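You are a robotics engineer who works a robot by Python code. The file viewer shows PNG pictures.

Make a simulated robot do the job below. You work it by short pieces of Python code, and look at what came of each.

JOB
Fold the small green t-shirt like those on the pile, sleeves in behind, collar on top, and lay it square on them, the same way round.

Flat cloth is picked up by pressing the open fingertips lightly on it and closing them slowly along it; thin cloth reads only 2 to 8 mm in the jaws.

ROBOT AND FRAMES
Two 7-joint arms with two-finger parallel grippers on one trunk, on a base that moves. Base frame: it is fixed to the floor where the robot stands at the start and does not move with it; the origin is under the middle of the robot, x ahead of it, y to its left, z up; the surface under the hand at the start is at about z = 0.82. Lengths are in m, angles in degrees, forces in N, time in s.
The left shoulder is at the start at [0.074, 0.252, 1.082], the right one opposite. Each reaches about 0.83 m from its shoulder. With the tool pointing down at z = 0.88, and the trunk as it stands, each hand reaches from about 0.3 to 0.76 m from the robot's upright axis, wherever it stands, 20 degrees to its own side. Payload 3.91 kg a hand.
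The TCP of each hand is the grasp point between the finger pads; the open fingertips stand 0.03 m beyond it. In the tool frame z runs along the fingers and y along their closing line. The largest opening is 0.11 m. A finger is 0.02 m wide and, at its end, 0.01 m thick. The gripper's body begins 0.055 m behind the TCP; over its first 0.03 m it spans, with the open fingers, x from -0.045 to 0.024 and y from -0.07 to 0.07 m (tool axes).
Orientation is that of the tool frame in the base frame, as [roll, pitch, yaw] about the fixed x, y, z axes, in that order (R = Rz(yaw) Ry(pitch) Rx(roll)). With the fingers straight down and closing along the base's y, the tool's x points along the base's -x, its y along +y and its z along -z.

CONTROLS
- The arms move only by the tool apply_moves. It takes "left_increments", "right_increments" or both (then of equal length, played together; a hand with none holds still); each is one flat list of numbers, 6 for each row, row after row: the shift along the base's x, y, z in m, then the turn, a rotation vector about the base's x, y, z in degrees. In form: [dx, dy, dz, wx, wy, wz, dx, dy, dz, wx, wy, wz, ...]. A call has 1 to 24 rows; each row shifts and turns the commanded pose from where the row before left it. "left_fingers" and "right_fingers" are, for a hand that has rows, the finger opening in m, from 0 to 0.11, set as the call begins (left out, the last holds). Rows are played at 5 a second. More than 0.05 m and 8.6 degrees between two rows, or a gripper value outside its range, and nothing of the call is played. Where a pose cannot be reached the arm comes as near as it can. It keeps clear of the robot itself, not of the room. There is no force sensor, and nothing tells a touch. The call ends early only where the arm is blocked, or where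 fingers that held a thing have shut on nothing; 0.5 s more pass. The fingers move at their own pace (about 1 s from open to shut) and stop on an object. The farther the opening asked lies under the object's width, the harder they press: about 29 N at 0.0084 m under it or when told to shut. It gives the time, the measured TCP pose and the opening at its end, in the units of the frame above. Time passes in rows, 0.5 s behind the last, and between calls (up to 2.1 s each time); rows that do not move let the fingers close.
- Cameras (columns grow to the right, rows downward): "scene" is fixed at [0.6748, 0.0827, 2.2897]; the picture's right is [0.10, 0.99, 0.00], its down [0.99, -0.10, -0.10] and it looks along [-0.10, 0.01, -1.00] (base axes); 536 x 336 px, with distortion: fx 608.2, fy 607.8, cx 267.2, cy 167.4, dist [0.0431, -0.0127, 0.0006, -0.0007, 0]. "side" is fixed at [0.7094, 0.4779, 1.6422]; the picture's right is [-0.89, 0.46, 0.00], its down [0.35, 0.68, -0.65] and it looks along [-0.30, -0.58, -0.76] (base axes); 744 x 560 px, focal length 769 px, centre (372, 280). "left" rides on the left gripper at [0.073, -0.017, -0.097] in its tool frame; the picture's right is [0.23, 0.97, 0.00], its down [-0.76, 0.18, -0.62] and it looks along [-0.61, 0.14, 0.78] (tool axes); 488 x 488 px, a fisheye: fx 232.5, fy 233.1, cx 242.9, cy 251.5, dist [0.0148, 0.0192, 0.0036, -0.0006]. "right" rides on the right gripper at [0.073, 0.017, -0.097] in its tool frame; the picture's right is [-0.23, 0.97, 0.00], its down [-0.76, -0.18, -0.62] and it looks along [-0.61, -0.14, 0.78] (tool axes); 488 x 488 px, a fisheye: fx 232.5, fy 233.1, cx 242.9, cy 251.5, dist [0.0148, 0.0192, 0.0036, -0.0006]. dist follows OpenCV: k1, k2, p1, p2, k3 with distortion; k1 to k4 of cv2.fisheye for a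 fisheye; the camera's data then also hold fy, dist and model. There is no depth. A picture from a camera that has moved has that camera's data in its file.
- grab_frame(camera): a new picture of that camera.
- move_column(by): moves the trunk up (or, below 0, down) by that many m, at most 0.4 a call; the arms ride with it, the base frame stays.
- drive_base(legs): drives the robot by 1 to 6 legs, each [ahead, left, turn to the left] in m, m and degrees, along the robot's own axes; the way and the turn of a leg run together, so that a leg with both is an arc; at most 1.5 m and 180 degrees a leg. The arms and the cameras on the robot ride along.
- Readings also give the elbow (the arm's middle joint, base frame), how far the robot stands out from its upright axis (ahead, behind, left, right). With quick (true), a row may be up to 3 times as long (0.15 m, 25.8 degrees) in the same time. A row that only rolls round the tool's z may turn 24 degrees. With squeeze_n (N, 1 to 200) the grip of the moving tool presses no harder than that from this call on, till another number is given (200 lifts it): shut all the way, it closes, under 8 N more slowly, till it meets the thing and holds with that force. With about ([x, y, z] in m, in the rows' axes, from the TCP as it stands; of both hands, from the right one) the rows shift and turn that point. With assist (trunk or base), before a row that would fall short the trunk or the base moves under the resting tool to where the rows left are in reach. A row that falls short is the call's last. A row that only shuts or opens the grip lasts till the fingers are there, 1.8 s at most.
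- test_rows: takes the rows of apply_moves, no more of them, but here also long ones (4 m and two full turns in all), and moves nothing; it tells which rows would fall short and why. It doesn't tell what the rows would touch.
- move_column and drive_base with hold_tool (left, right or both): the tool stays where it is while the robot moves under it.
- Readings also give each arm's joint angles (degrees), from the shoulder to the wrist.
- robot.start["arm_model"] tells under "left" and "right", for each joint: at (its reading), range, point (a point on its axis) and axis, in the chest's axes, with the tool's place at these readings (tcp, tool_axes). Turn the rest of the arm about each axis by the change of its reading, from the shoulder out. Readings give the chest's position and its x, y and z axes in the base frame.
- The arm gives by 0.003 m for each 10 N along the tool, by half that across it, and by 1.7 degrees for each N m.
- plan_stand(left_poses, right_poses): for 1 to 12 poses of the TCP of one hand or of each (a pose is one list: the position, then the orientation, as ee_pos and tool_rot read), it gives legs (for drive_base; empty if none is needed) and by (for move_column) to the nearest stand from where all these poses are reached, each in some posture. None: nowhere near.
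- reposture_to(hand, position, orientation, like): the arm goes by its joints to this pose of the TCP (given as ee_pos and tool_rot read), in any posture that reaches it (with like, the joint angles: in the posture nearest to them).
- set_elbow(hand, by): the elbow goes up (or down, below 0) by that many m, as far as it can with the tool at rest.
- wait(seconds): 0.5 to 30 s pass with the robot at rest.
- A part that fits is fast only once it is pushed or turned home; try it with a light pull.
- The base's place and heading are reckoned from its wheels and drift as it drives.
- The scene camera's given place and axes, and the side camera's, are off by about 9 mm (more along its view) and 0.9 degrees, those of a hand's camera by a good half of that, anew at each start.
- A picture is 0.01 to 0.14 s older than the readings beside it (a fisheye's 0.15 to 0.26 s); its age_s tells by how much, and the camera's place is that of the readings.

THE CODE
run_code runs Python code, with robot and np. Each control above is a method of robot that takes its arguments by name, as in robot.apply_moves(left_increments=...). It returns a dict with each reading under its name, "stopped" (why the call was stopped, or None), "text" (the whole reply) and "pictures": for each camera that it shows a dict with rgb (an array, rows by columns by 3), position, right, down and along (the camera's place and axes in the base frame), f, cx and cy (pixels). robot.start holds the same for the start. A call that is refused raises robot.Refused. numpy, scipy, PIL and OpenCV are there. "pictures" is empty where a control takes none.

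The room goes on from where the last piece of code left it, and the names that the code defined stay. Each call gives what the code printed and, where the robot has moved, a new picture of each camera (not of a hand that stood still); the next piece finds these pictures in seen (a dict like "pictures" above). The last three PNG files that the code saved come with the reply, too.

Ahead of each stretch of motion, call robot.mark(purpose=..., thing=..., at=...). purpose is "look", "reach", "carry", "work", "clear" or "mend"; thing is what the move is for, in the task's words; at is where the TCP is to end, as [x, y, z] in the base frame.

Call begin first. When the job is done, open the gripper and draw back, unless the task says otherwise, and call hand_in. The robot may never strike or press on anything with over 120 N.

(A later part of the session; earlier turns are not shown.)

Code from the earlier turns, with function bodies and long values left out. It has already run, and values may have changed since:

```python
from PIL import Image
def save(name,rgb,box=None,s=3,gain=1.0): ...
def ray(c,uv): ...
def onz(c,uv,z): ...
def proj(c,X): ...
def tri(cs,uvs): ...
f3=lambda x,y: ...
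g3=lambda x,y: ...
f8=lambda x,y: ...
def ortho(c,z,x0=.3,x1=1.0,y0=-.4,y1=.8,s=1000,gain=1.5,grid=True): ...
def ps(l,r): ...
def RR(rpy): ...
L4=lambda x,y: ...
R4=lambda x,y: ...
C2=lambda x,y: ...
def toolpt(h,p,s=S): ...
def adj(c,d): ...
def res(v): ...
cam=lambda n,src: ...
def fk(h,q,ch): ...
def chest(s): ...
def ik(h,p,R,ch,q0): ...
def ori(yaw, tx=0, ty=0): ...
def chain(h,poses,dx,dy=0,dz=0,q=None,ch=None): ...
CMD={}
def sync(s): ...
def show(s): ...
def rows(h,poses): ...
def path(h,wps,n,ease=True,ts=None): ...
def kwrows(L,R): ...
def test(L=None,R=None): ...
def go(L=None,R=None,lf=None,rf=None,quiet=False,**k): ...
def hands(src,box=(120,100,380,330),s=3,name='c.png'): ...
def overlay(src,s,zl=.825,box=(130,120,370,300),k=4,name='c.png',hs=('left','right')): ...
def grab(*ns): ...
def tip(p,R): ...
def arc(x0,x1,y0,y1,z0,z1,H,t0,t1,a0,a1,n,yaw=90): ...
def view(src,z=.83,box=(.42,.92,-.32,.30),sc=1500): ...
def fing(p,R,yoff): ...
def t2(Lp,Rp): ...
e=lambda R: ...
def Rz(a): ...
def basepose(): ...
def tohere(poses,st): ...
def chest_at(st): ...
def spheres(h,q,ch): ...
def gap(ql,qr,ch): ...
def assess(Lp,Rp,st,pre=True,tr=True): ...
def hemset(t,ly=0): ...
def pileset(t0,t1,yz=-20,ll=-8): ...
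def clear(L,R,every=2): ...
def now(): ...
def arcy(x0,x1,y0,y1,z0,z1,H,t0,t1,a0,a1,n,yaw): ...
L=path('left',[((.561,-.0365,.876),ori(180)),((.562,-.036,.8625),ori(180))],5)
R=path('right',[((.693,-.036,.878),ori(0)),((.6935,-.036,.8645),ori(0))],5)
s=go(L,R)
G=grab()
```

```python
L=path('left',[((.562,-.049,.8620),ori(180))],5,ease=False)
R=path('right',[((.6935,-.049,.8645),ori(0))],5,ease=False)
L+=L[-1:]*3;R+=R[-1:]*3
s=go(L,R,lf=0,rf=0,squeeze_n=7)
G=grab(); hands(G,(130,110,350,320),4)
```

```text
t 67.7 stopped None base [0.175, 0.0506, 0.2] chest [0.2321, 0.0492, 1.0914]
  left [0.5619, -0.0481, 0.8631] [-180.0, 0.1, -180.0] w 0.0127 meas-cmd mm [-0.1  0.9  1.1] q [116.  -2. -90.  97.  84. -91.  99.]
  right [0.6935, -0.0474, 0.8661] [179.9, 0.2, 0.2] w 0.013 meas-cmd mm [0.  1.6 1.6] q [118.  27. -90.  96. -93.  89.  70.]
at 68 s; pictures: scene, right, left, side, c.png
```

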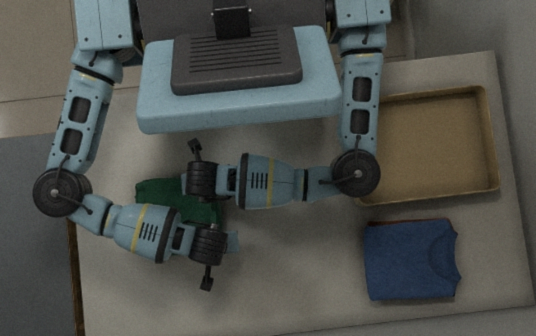

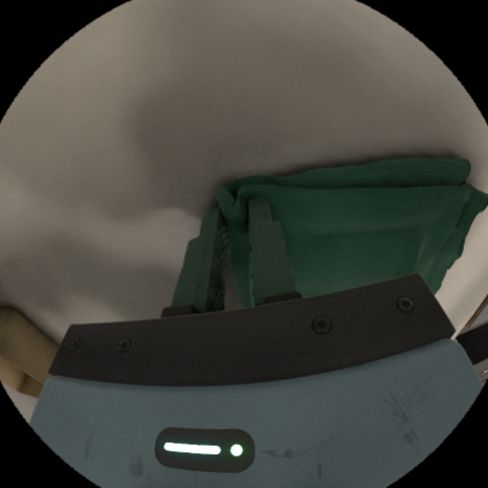

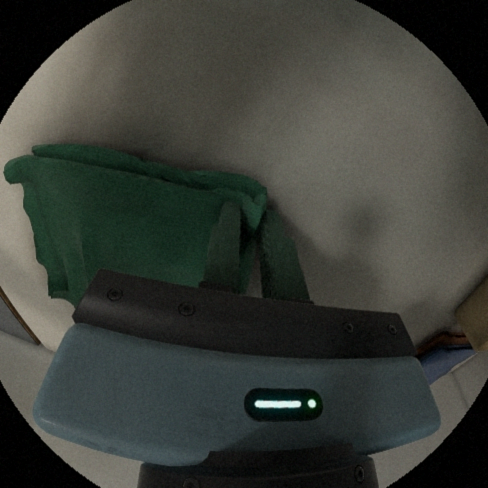

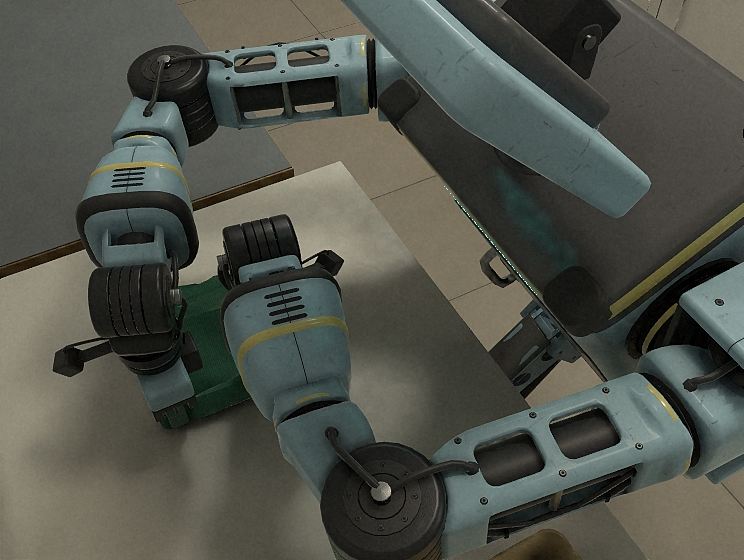

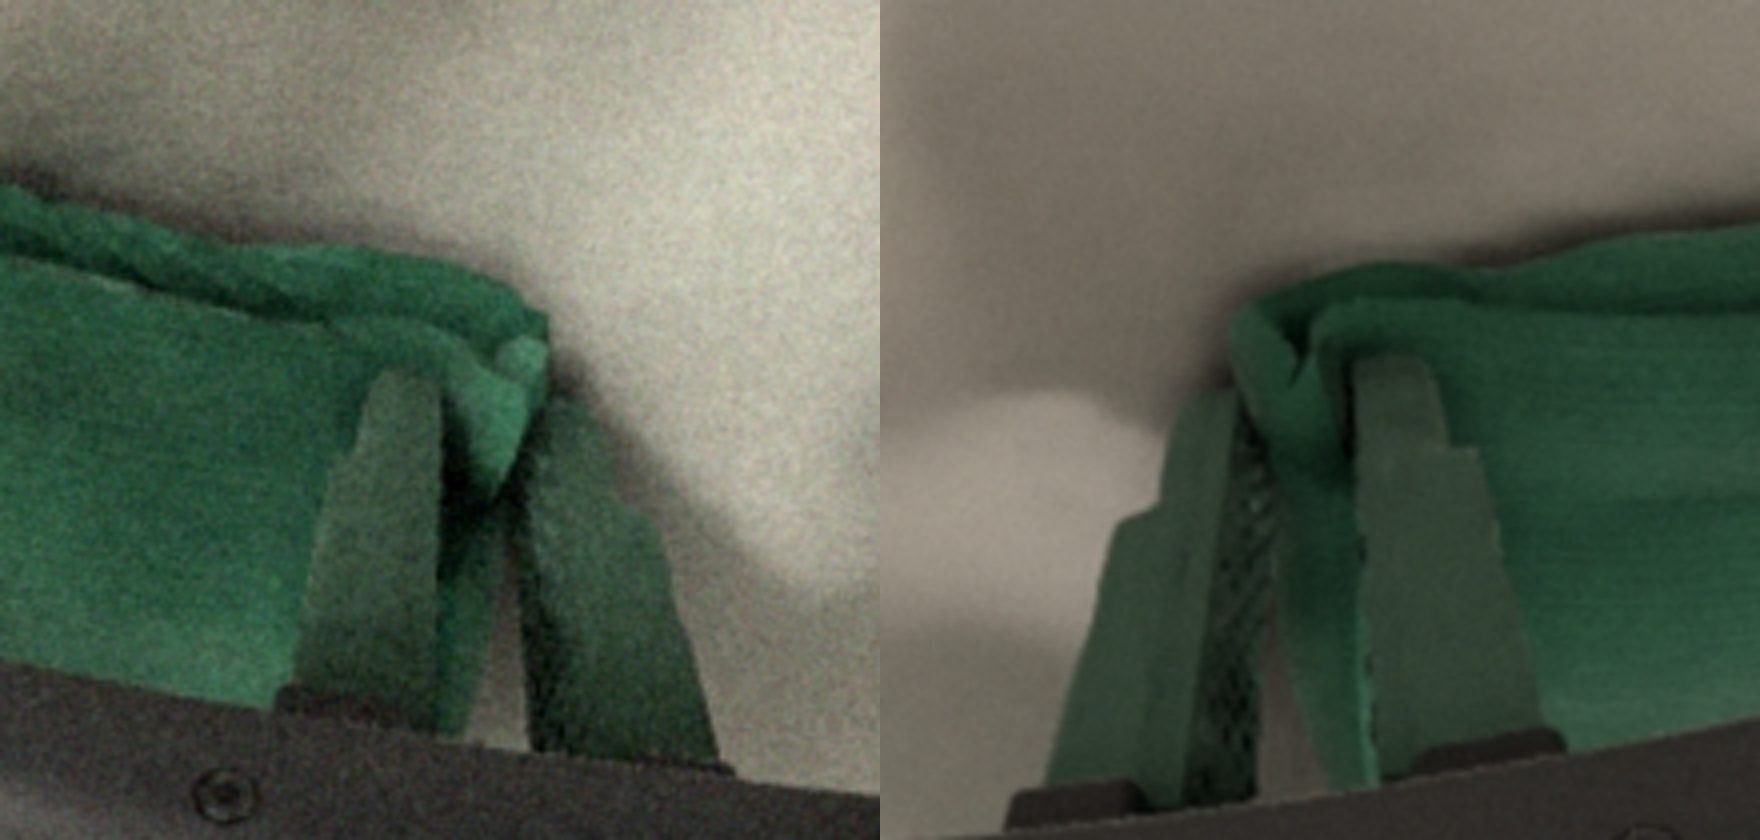

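```python
robot.mark(purpose='carry',thing='folded green t-shirt, to the pile',at=[0.715,0.275,0.885])
L=[CMD['left']]*2+path('left',[tip((.562,-.053,.87),ori(180,3)),tip((.562,-.045,.935),ori(180,14))],6)
R=[CMD['right']]*2+path('right',[tip((.6935,-.053,.872),ori(0,3)),tip((.6935,-.045,.937),ori(0,14))],6)
test(L,R);clear(L,R,3)
s=go(L,R,squeeze_n=20)
G=grab(); hands(G,(60,90,440,340),2.5); save('a.png',G['side']['rgb'],(80,220,420,560),3,2)
```

```text
left_increments 8 max step 0.020 m 3.5 deg
right_increments 8 max step 0.020 m 3.5 deg
every row is in reach
0: e0/0 gap 0.026 y 0.33 | 3: e0/0 gap 0.026 y 0.33 | 6: e0/0 gap 0.026 y 0.32 | 7: e0/0 gap 0.025 y 0.31
t 70.2 stopped None base [0.175, 0.0506, 0.2] chest [0.2323, 0.0489, 1.093]
  left [0.5619, -0.052, 0.9641] [165.9, -0.1, -179.9] w 0.0073 meas-cmd mm [-0.1  0.3 -0. ] q [ 135.  -11.  -92.   85.  105. -101.   95.]
  right [0.6936, -0.0509, 0.9663] [-166.1, 0.2, 0.0] w 0.0065 meas-cmd mm [0.1 1.4 0.2] q [122.  33. -80.  99. -81.  87.  66.]
at 70 s; pictures: scene, right, left, side, c.png, a.png
```

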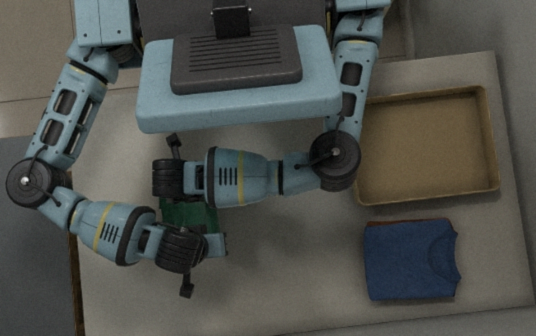

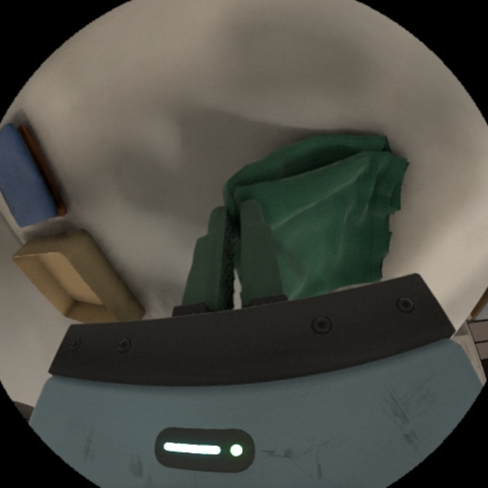

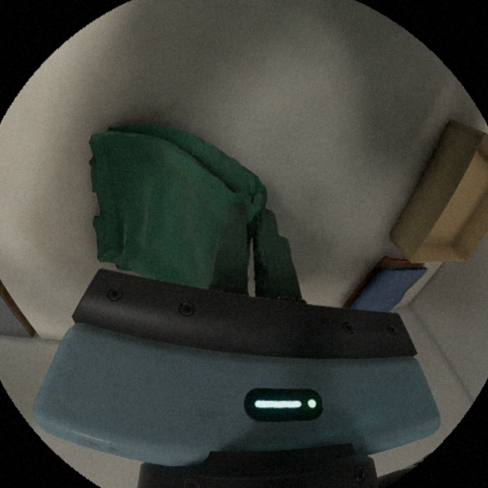

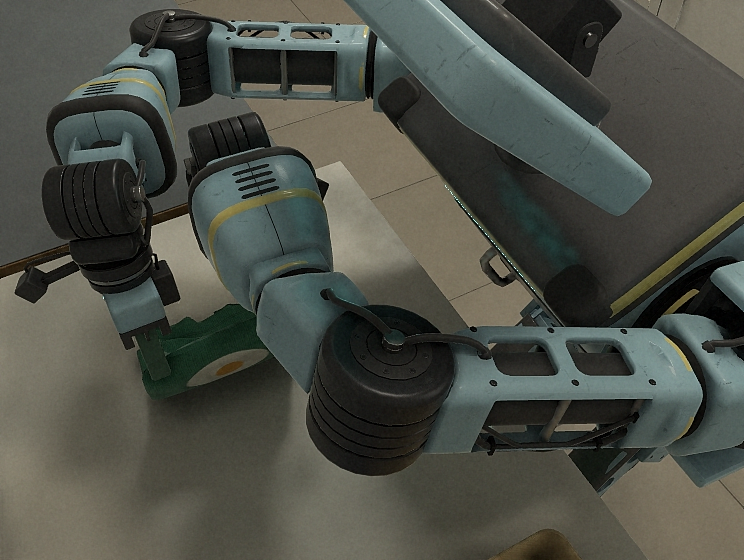

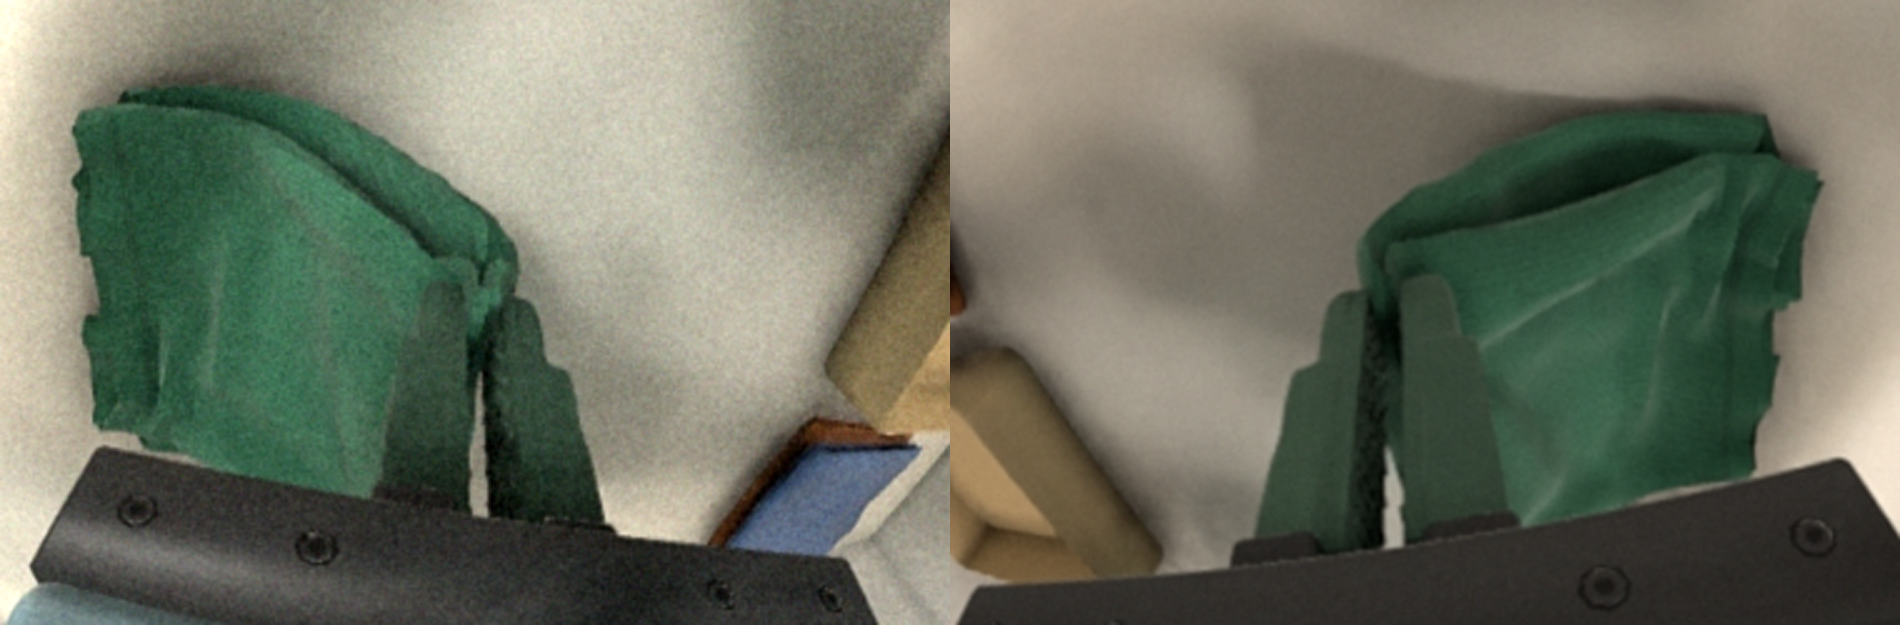

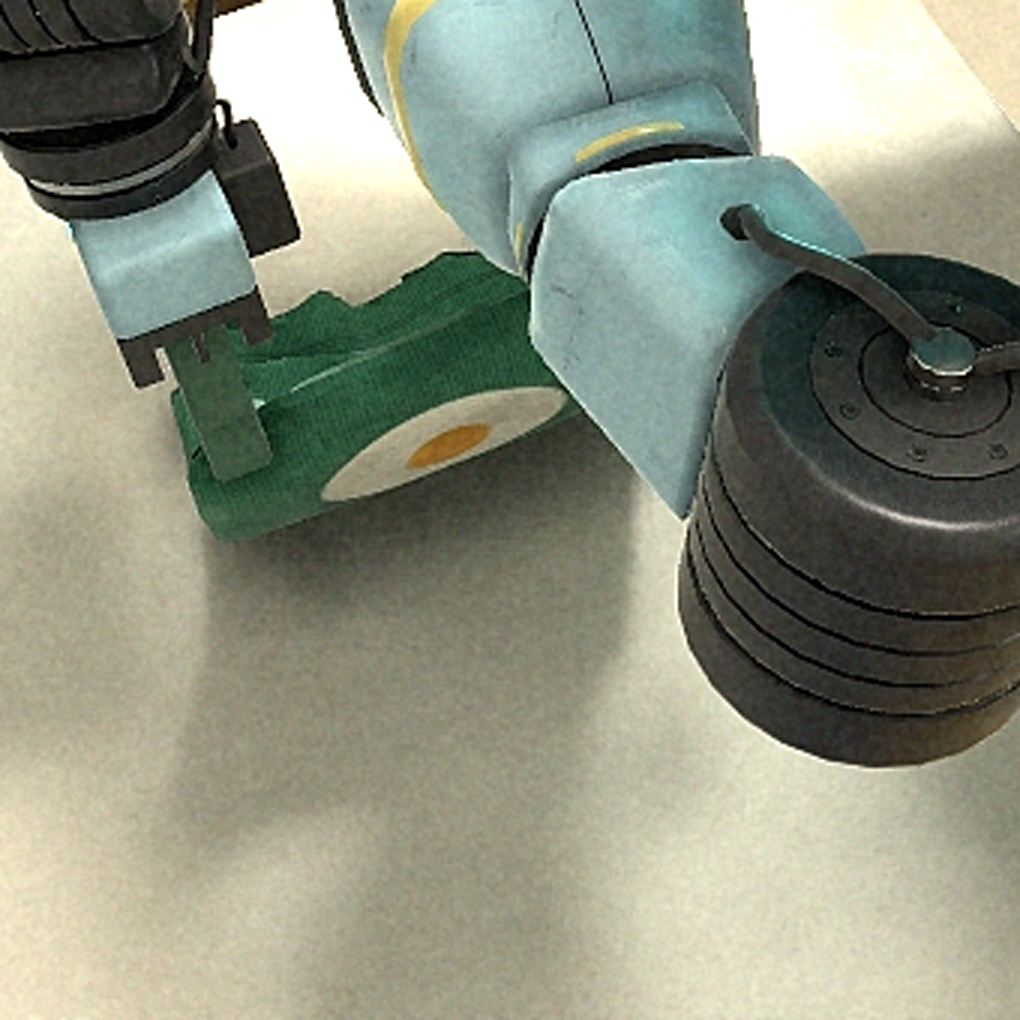

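```python
L=path('left',[tip((.568,.0,1.02),ori(180,30)),tip((.585,.09,1.095),ori(180,48))],10)
R=path('right',[tip((.6995,.0,1.022),ori(0,30)),tip((.7165,.09,1.097),ori(0,48))],10)
test(L,R);clear(L,R,3)
s=go(L,R);now()
G=grab(); hands(G,(0,60,488,400),2); save('a.png',G['side']['rgb'],(40,220,420,560),3,2)
```

```text
left_increments 10 max step 0.023 m 4.2 deg
right_increments 10 max step 0.023 m 4.2 deg
left hand would fall short: row 2, 3, 4, 5, 6, 7, 8 (row 2: the arm would meet the robot's body; short by 0.008 m and 1.0 degrees; the last pose is in reach with the trunk moved by 0.15 m; with assist the robot looks for a place from which the rows are in reach)
0: e0/0 gap 0.025 y 0.31 | 3: e0/0 gap 0.024 y 0.31 | 6: e0/0 gap 0.024 y 0.31 | 9: e23/0 gap 0.026 y 0.32
t 72.3 stopped None base [0.175, 0.0506, 0.2] chest [0.2322, 0.0491, 1.0933]
  left [0.5626, -0.0445, 0.9876] [161.9, 0.3, -179.8] w 0.0073 meas-cmd mm [ -22.4 -112.2 -127.5] q [ 132.  -12.  -86.   83.  102. -111.   96.]
  right [0.6953, -0.0422, 0.9977] [-160.5, 0.3, 0.1] w 0.0063 meas-cmd mm [ -21.2 -109.9 -119.4] q [123.  34. -77.  98. -78.  86.  66.]
gap, max y (np.float64(0.025873181236886388), np.float64(0.31225711974726933)) elbows [0.562, 0.204, 1.1469] [0.543, -0.3621, 1.101]
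at 72 s; pictures: scene, right, left, side, c.png, a.png
```

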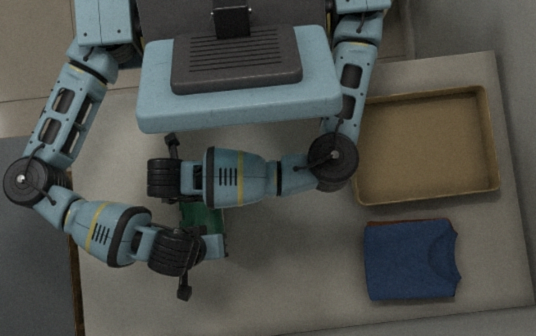

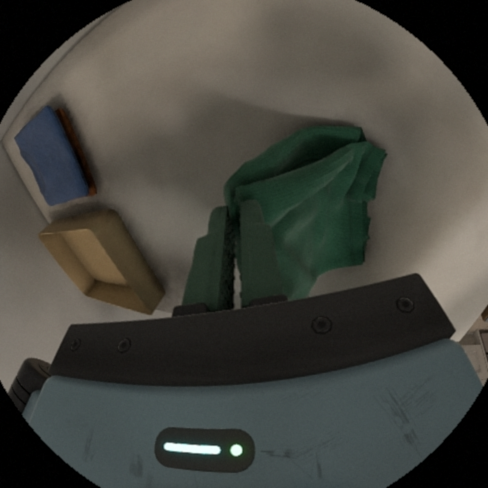

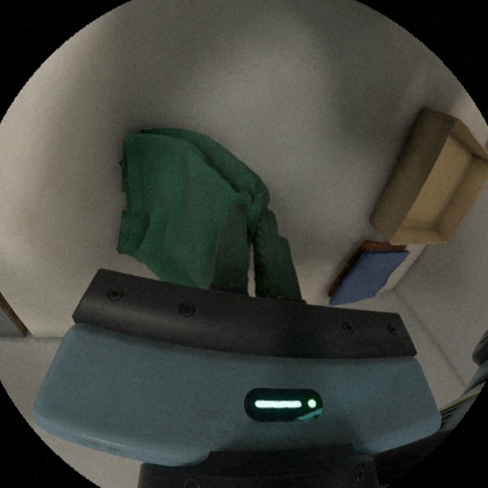

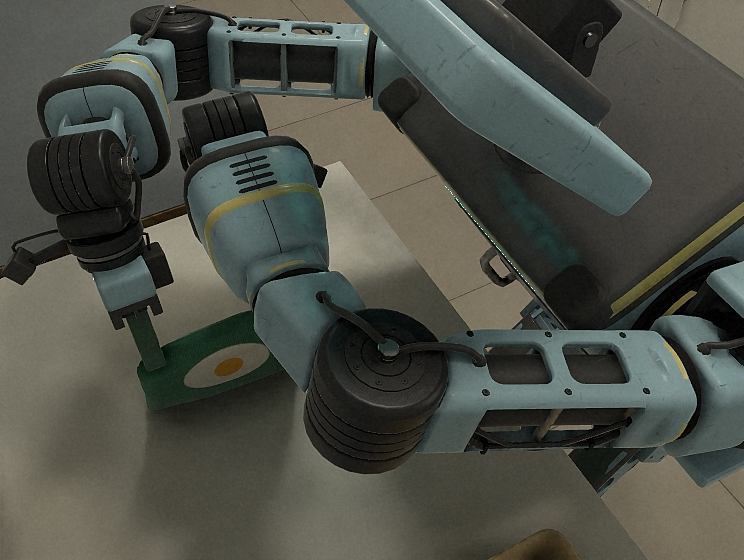

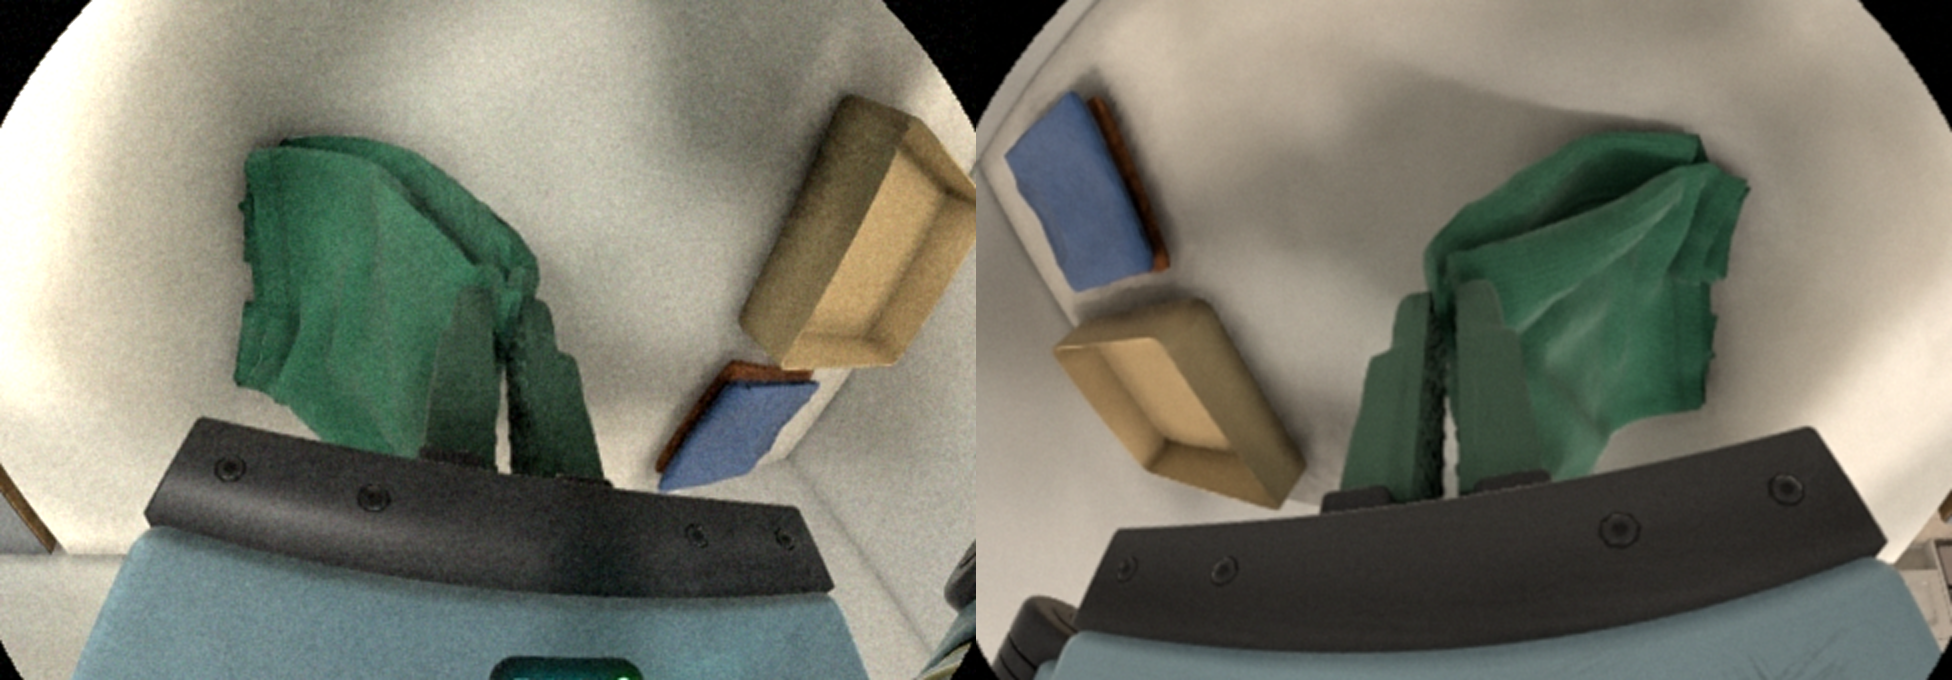

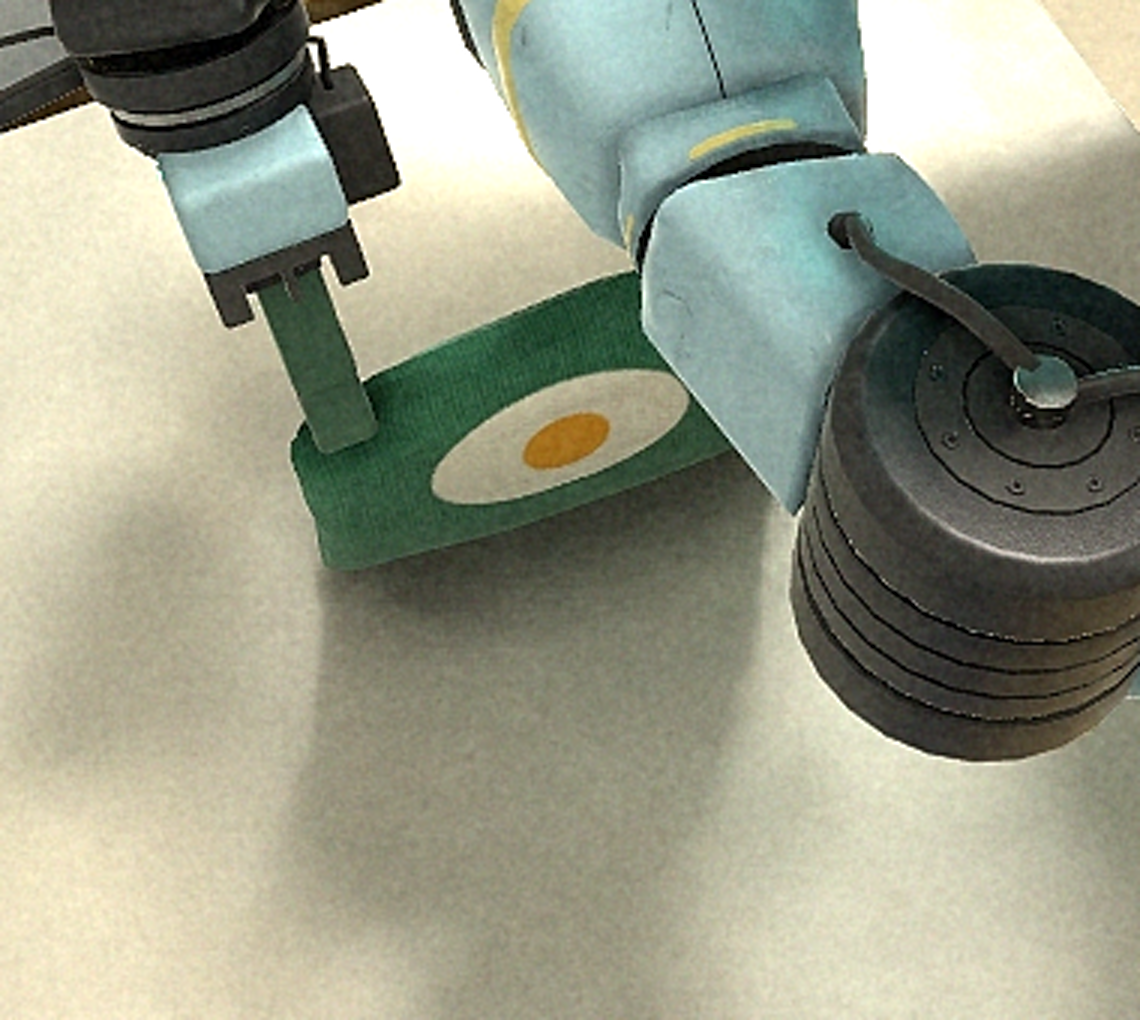

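```python
print(s['text'][:900])
sync(s)
def ok(L,R):
    t=robot.test_rows(**kwrows(L,R))['text']; print(t[:400]); return t.startswith('every row')
def tipnow(h): return CMD[h][0]+CMD[h][1][:,2]*.03
print(tipnow('left'),tipnow('right'))
for (x,y,z,t) in [(.6,.07,1.07,15),(.62,.10,1.07,20),(.62,.14,1.07,25),(.6,.07,1.07,5),(.64,.14,1.08,30)]:
    L=path('left',[tip(((x+.5626)/2,(y-.035)/2,1.015),ori(180,(t+16)/2-2)),tip((x,y,z),ori(180,t))],10)
    R=path('right',[tip(((x+.5626)/2+.1315,(y-.035)/2,1.019),ori(0,(t+19)/2-2)),tip((x+.1315,y,z+.002),ori(0,t))],10)
    print((x,y,z,t));ok(L,R);clear(L,R,4)
```

```text
time_s: 72.3
left_ee_pos: [0.5626, -0.0445, 0.9876]
left_tool_rot: [161.9, 0.3, -179.8]
left_width: 0.0073
left_joint angles: [132.1, -11.9, -86.0, 83.1, 102.3, -111.0, 96.0]
left_elbow: [0.562, 0.204, 1.1469]
left hand out of reach, approached as far as the arm can: row 2 (row 2: the arm would meet the robot's body; short by 0.008 m and 1.0 degrees)
right_ee_pos: [0.6953, -0.0422, 0.9977]
right_tool_rot: [-160.5, 0.3, 0.1]
right_width: 0.0063
right_joint angles: [123.2, 33.7, -77.0, 97.8, -77.7, 86.2, 65.6]
right_elbow: [0.543, -0.3621, 1.101]
left joints allow a turn about the tool's z of: [260.0, 0.0]
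right joints allow a turn about the tool's z of: [110.0, -240.0]
trunk travel left (down, up): [-0.347, 0.167]
robot x, y, heading: [0.175, 0.0506, 0.2]
stands out: [0.62, 0.31, 0.32, 0.48]
chest position: [0.2322, 0.0491, 1.0933]
chest axes: [[0.8576, 0.0019, -0.5143], [-0.0023, 1.0, -0
[ 0.5627 -0.0352  0.9591] [ 0.6951 -0.0322  0.9694]
(0.6, 0.07, 1.07, 15)
every row is in reach
0: e0/0 gap 0.027 y 0.32 | 4: e0/0 gap 0.026 y 0.34 | 8: e0/0 gap 0.022 y 0.36 | 9: e0/0 gap 0.021 y 0.37
(0.62, 0.1, 1.07, 20)
every row is in reach
0: e0/0 gap 0.027 y 0.32 | 4: e0/0 gap 0.026 y 0.34 | 8: e0/0 gap 0.016 y 0.37 | 9: e0/0 gap 0.014 y 0.38
(0.62, 0.14, 1.07, 25)
every row is in reach
0: e0/0 gap 0.027 y 0.32 | 4: e0/0 gap 0.026 y 0.35 | 8: e0/0 gap 0.017 y 0.39 | 9: e0/0 gap 0.014 y 0.40
(0.6, 0.07, 1.07, 5)
every row is in reach
0: e0/0 gap 0.027 y 0.32 | 4: e0/0 gap 0.026 y 0.34 | 8: e0/0 gap 0.021 y 0.39 | 9: e0/0 gap 0.019 y 0.39
(0.64, 0.14, 1.08, 30)
every row is in reach
0: e0/0 gap 0.026 y 0.32 | 4: e0/0 gap 0.024 y 0.34 | 8: e0/0 gap 0.009 y 0.37 | 9: e0/0 gap 0.005 y 0.37
at 75 s; pictures: scene, side
```

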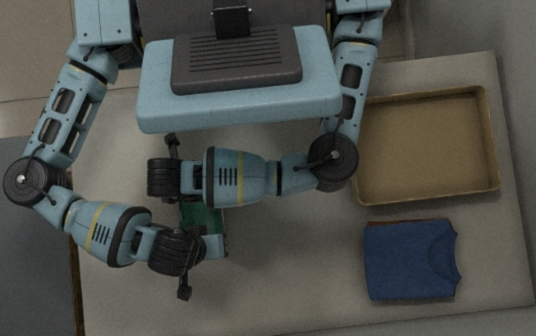

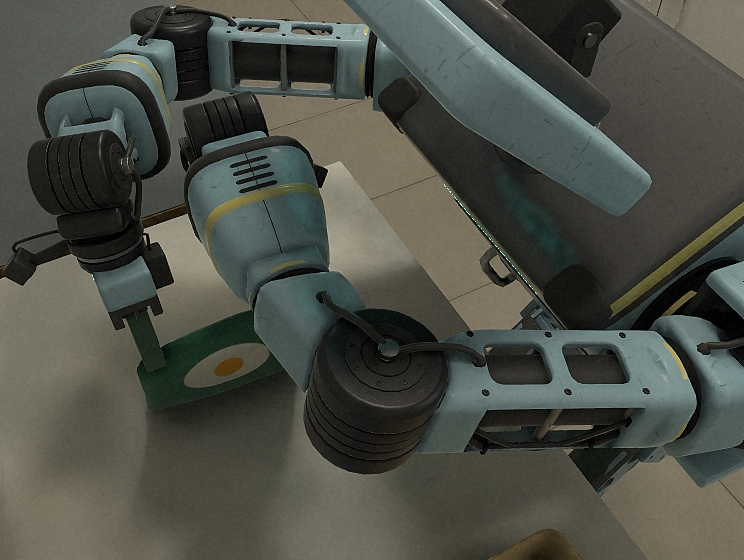

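```python
x,y,z,t=.6,.075,1.075,17
L=path('left',[tip(((x+.5626)/2,(y-.035)/2,1.02),ori(180,14,-1.5)),tip((x,y,z),ori(180,t,-3))],8)
R=path('right',[tip(((x+.5626)/2+.132,(y-.035)/2,1.024),ori(0,16)),tip((x+.132,y,z+.002),ori(0,t))],8)
if ok(L,R):
    clear(L,R,4)
    s=go(L,R);now()
    G=grab(); hands(G,(60,60,440,360),2.5); save('a.png',G['side']['rgb'],(0,220,380,560),3,2)
```

```text
every row is in reach
0: e0/0 gap 0.028 y 0.32 | 4: e0/0 gap 0.030 y 0.34 | 7: e0/0 gap 0.028 y 0.37
t 77.3 stopped None base [0.1751, 0.0505, 0.2] chest [0.2323, 0.0488, 1.0931]
  left [0.5987, 0.0662, 1.1038] [162.9, 2.7, 179.4] w 0.0073 meas-cmd mm [ 0.2 -0.   0.2] q [ 152.    7.  -90.   91.  116. -109.   83.]
  right [0.732, 0.067, 1.1049] [-163.1, -0.1, 0.0] w 0.0063 meas-cmd mm [ 0.   0.8 -0.8] q [136.   9. -76.  68. -75.  96.  64.]
gap, max y (np.float64(0.02687296006066047), np.float64(0.36720471323947673)) elbows [0.5341, 0.313, 1.2559] [0.5699, -0.226, 1.1739]
at 77 s; pictures: scene, right, left, side, c.png, a.png
```

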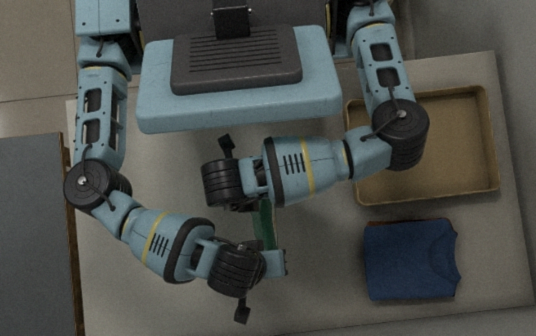

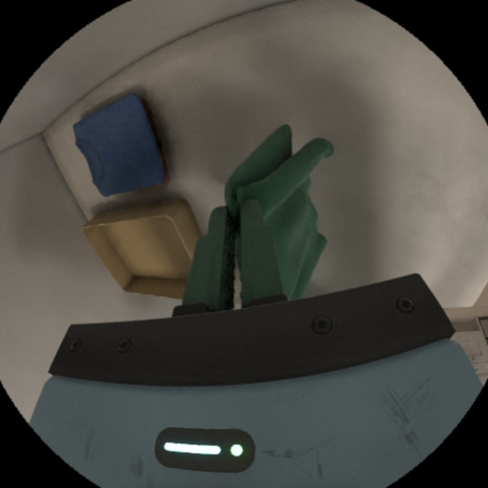

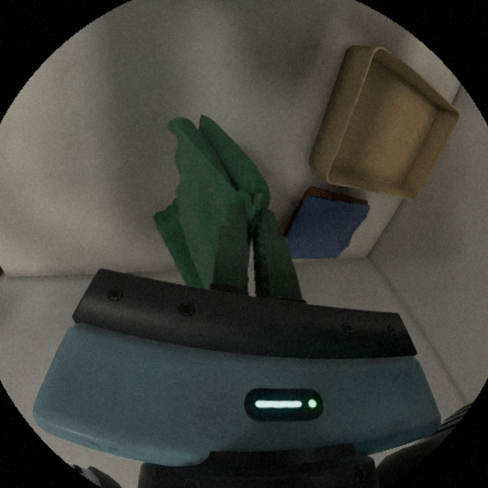

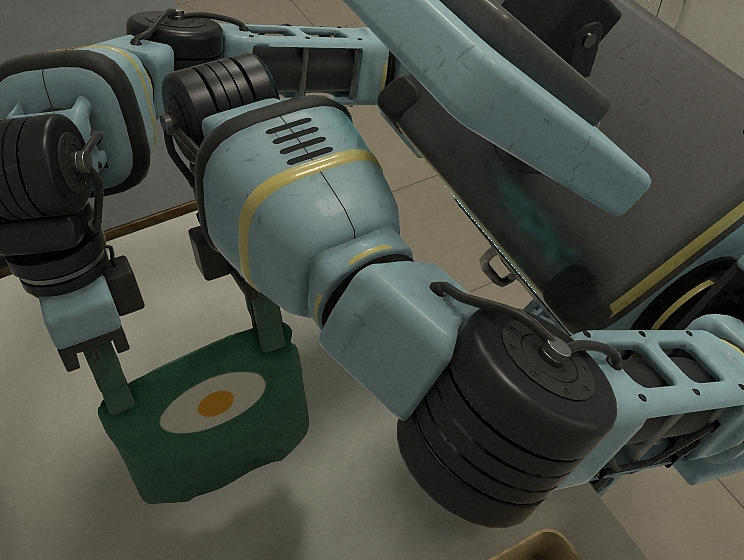

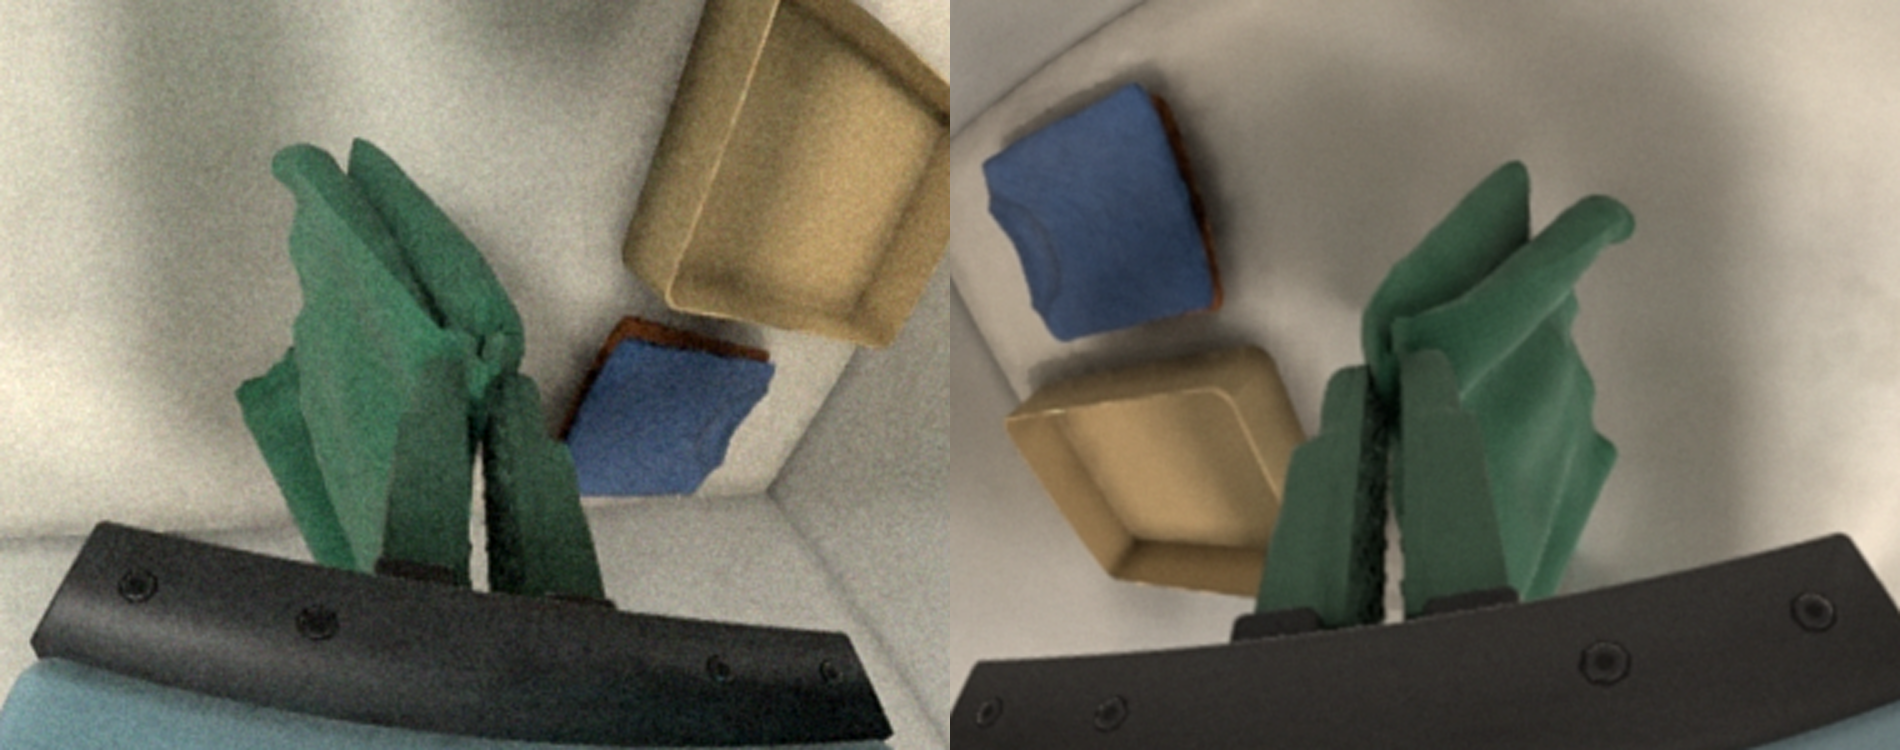

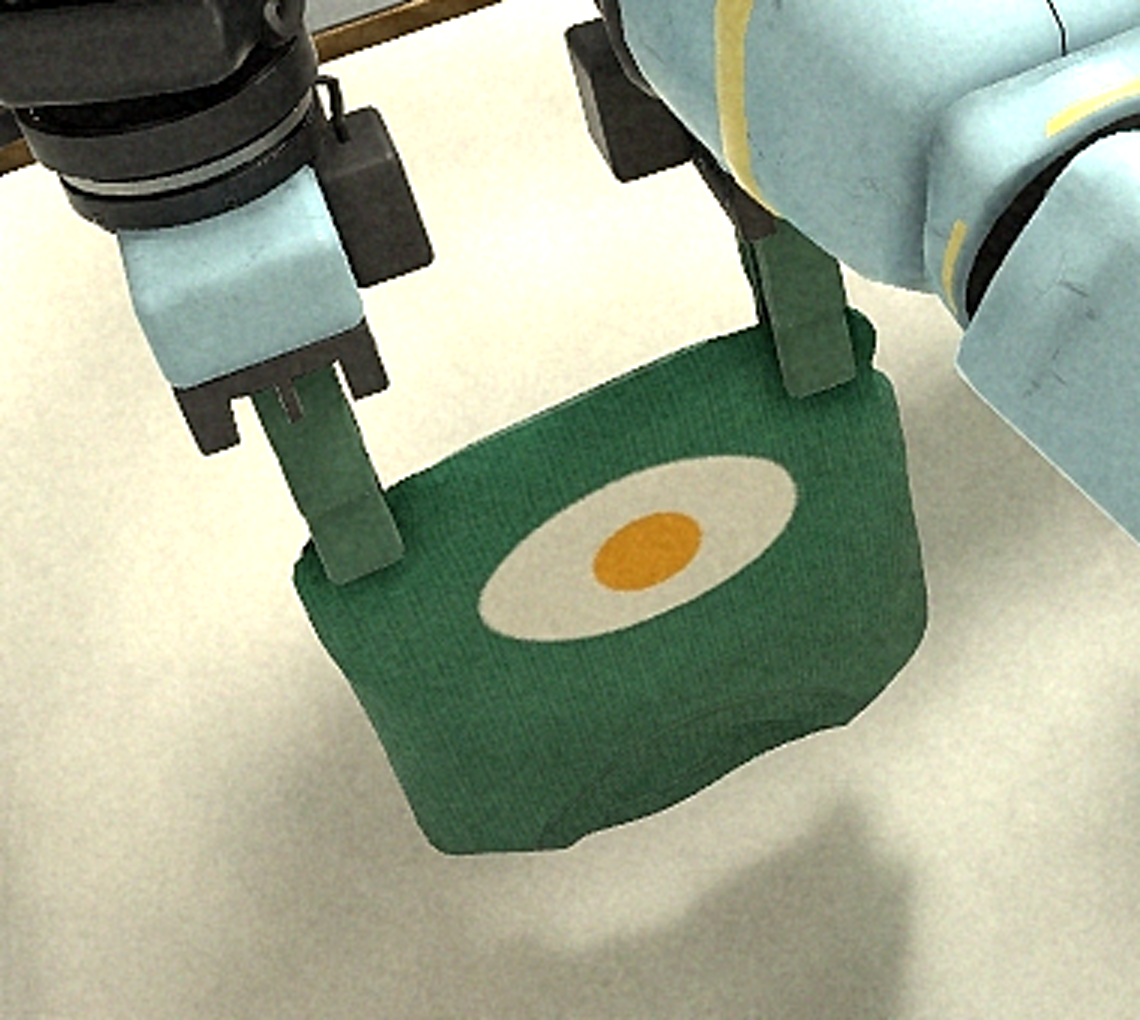

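```python
save('a.png',G['left']['rgb'],(270,160,488,420),5,2.4)
save('b.png',G['right']['rgb'],(0,30,220,260),5,2.2)
Image.fromarray(ortho(cam('scene',G),.855,.62,.96,.24,.60,s=3000,gain=2.2)).save('c.png')
```

```text
at 77 s; pictures: a.png, b.png, c.png
```

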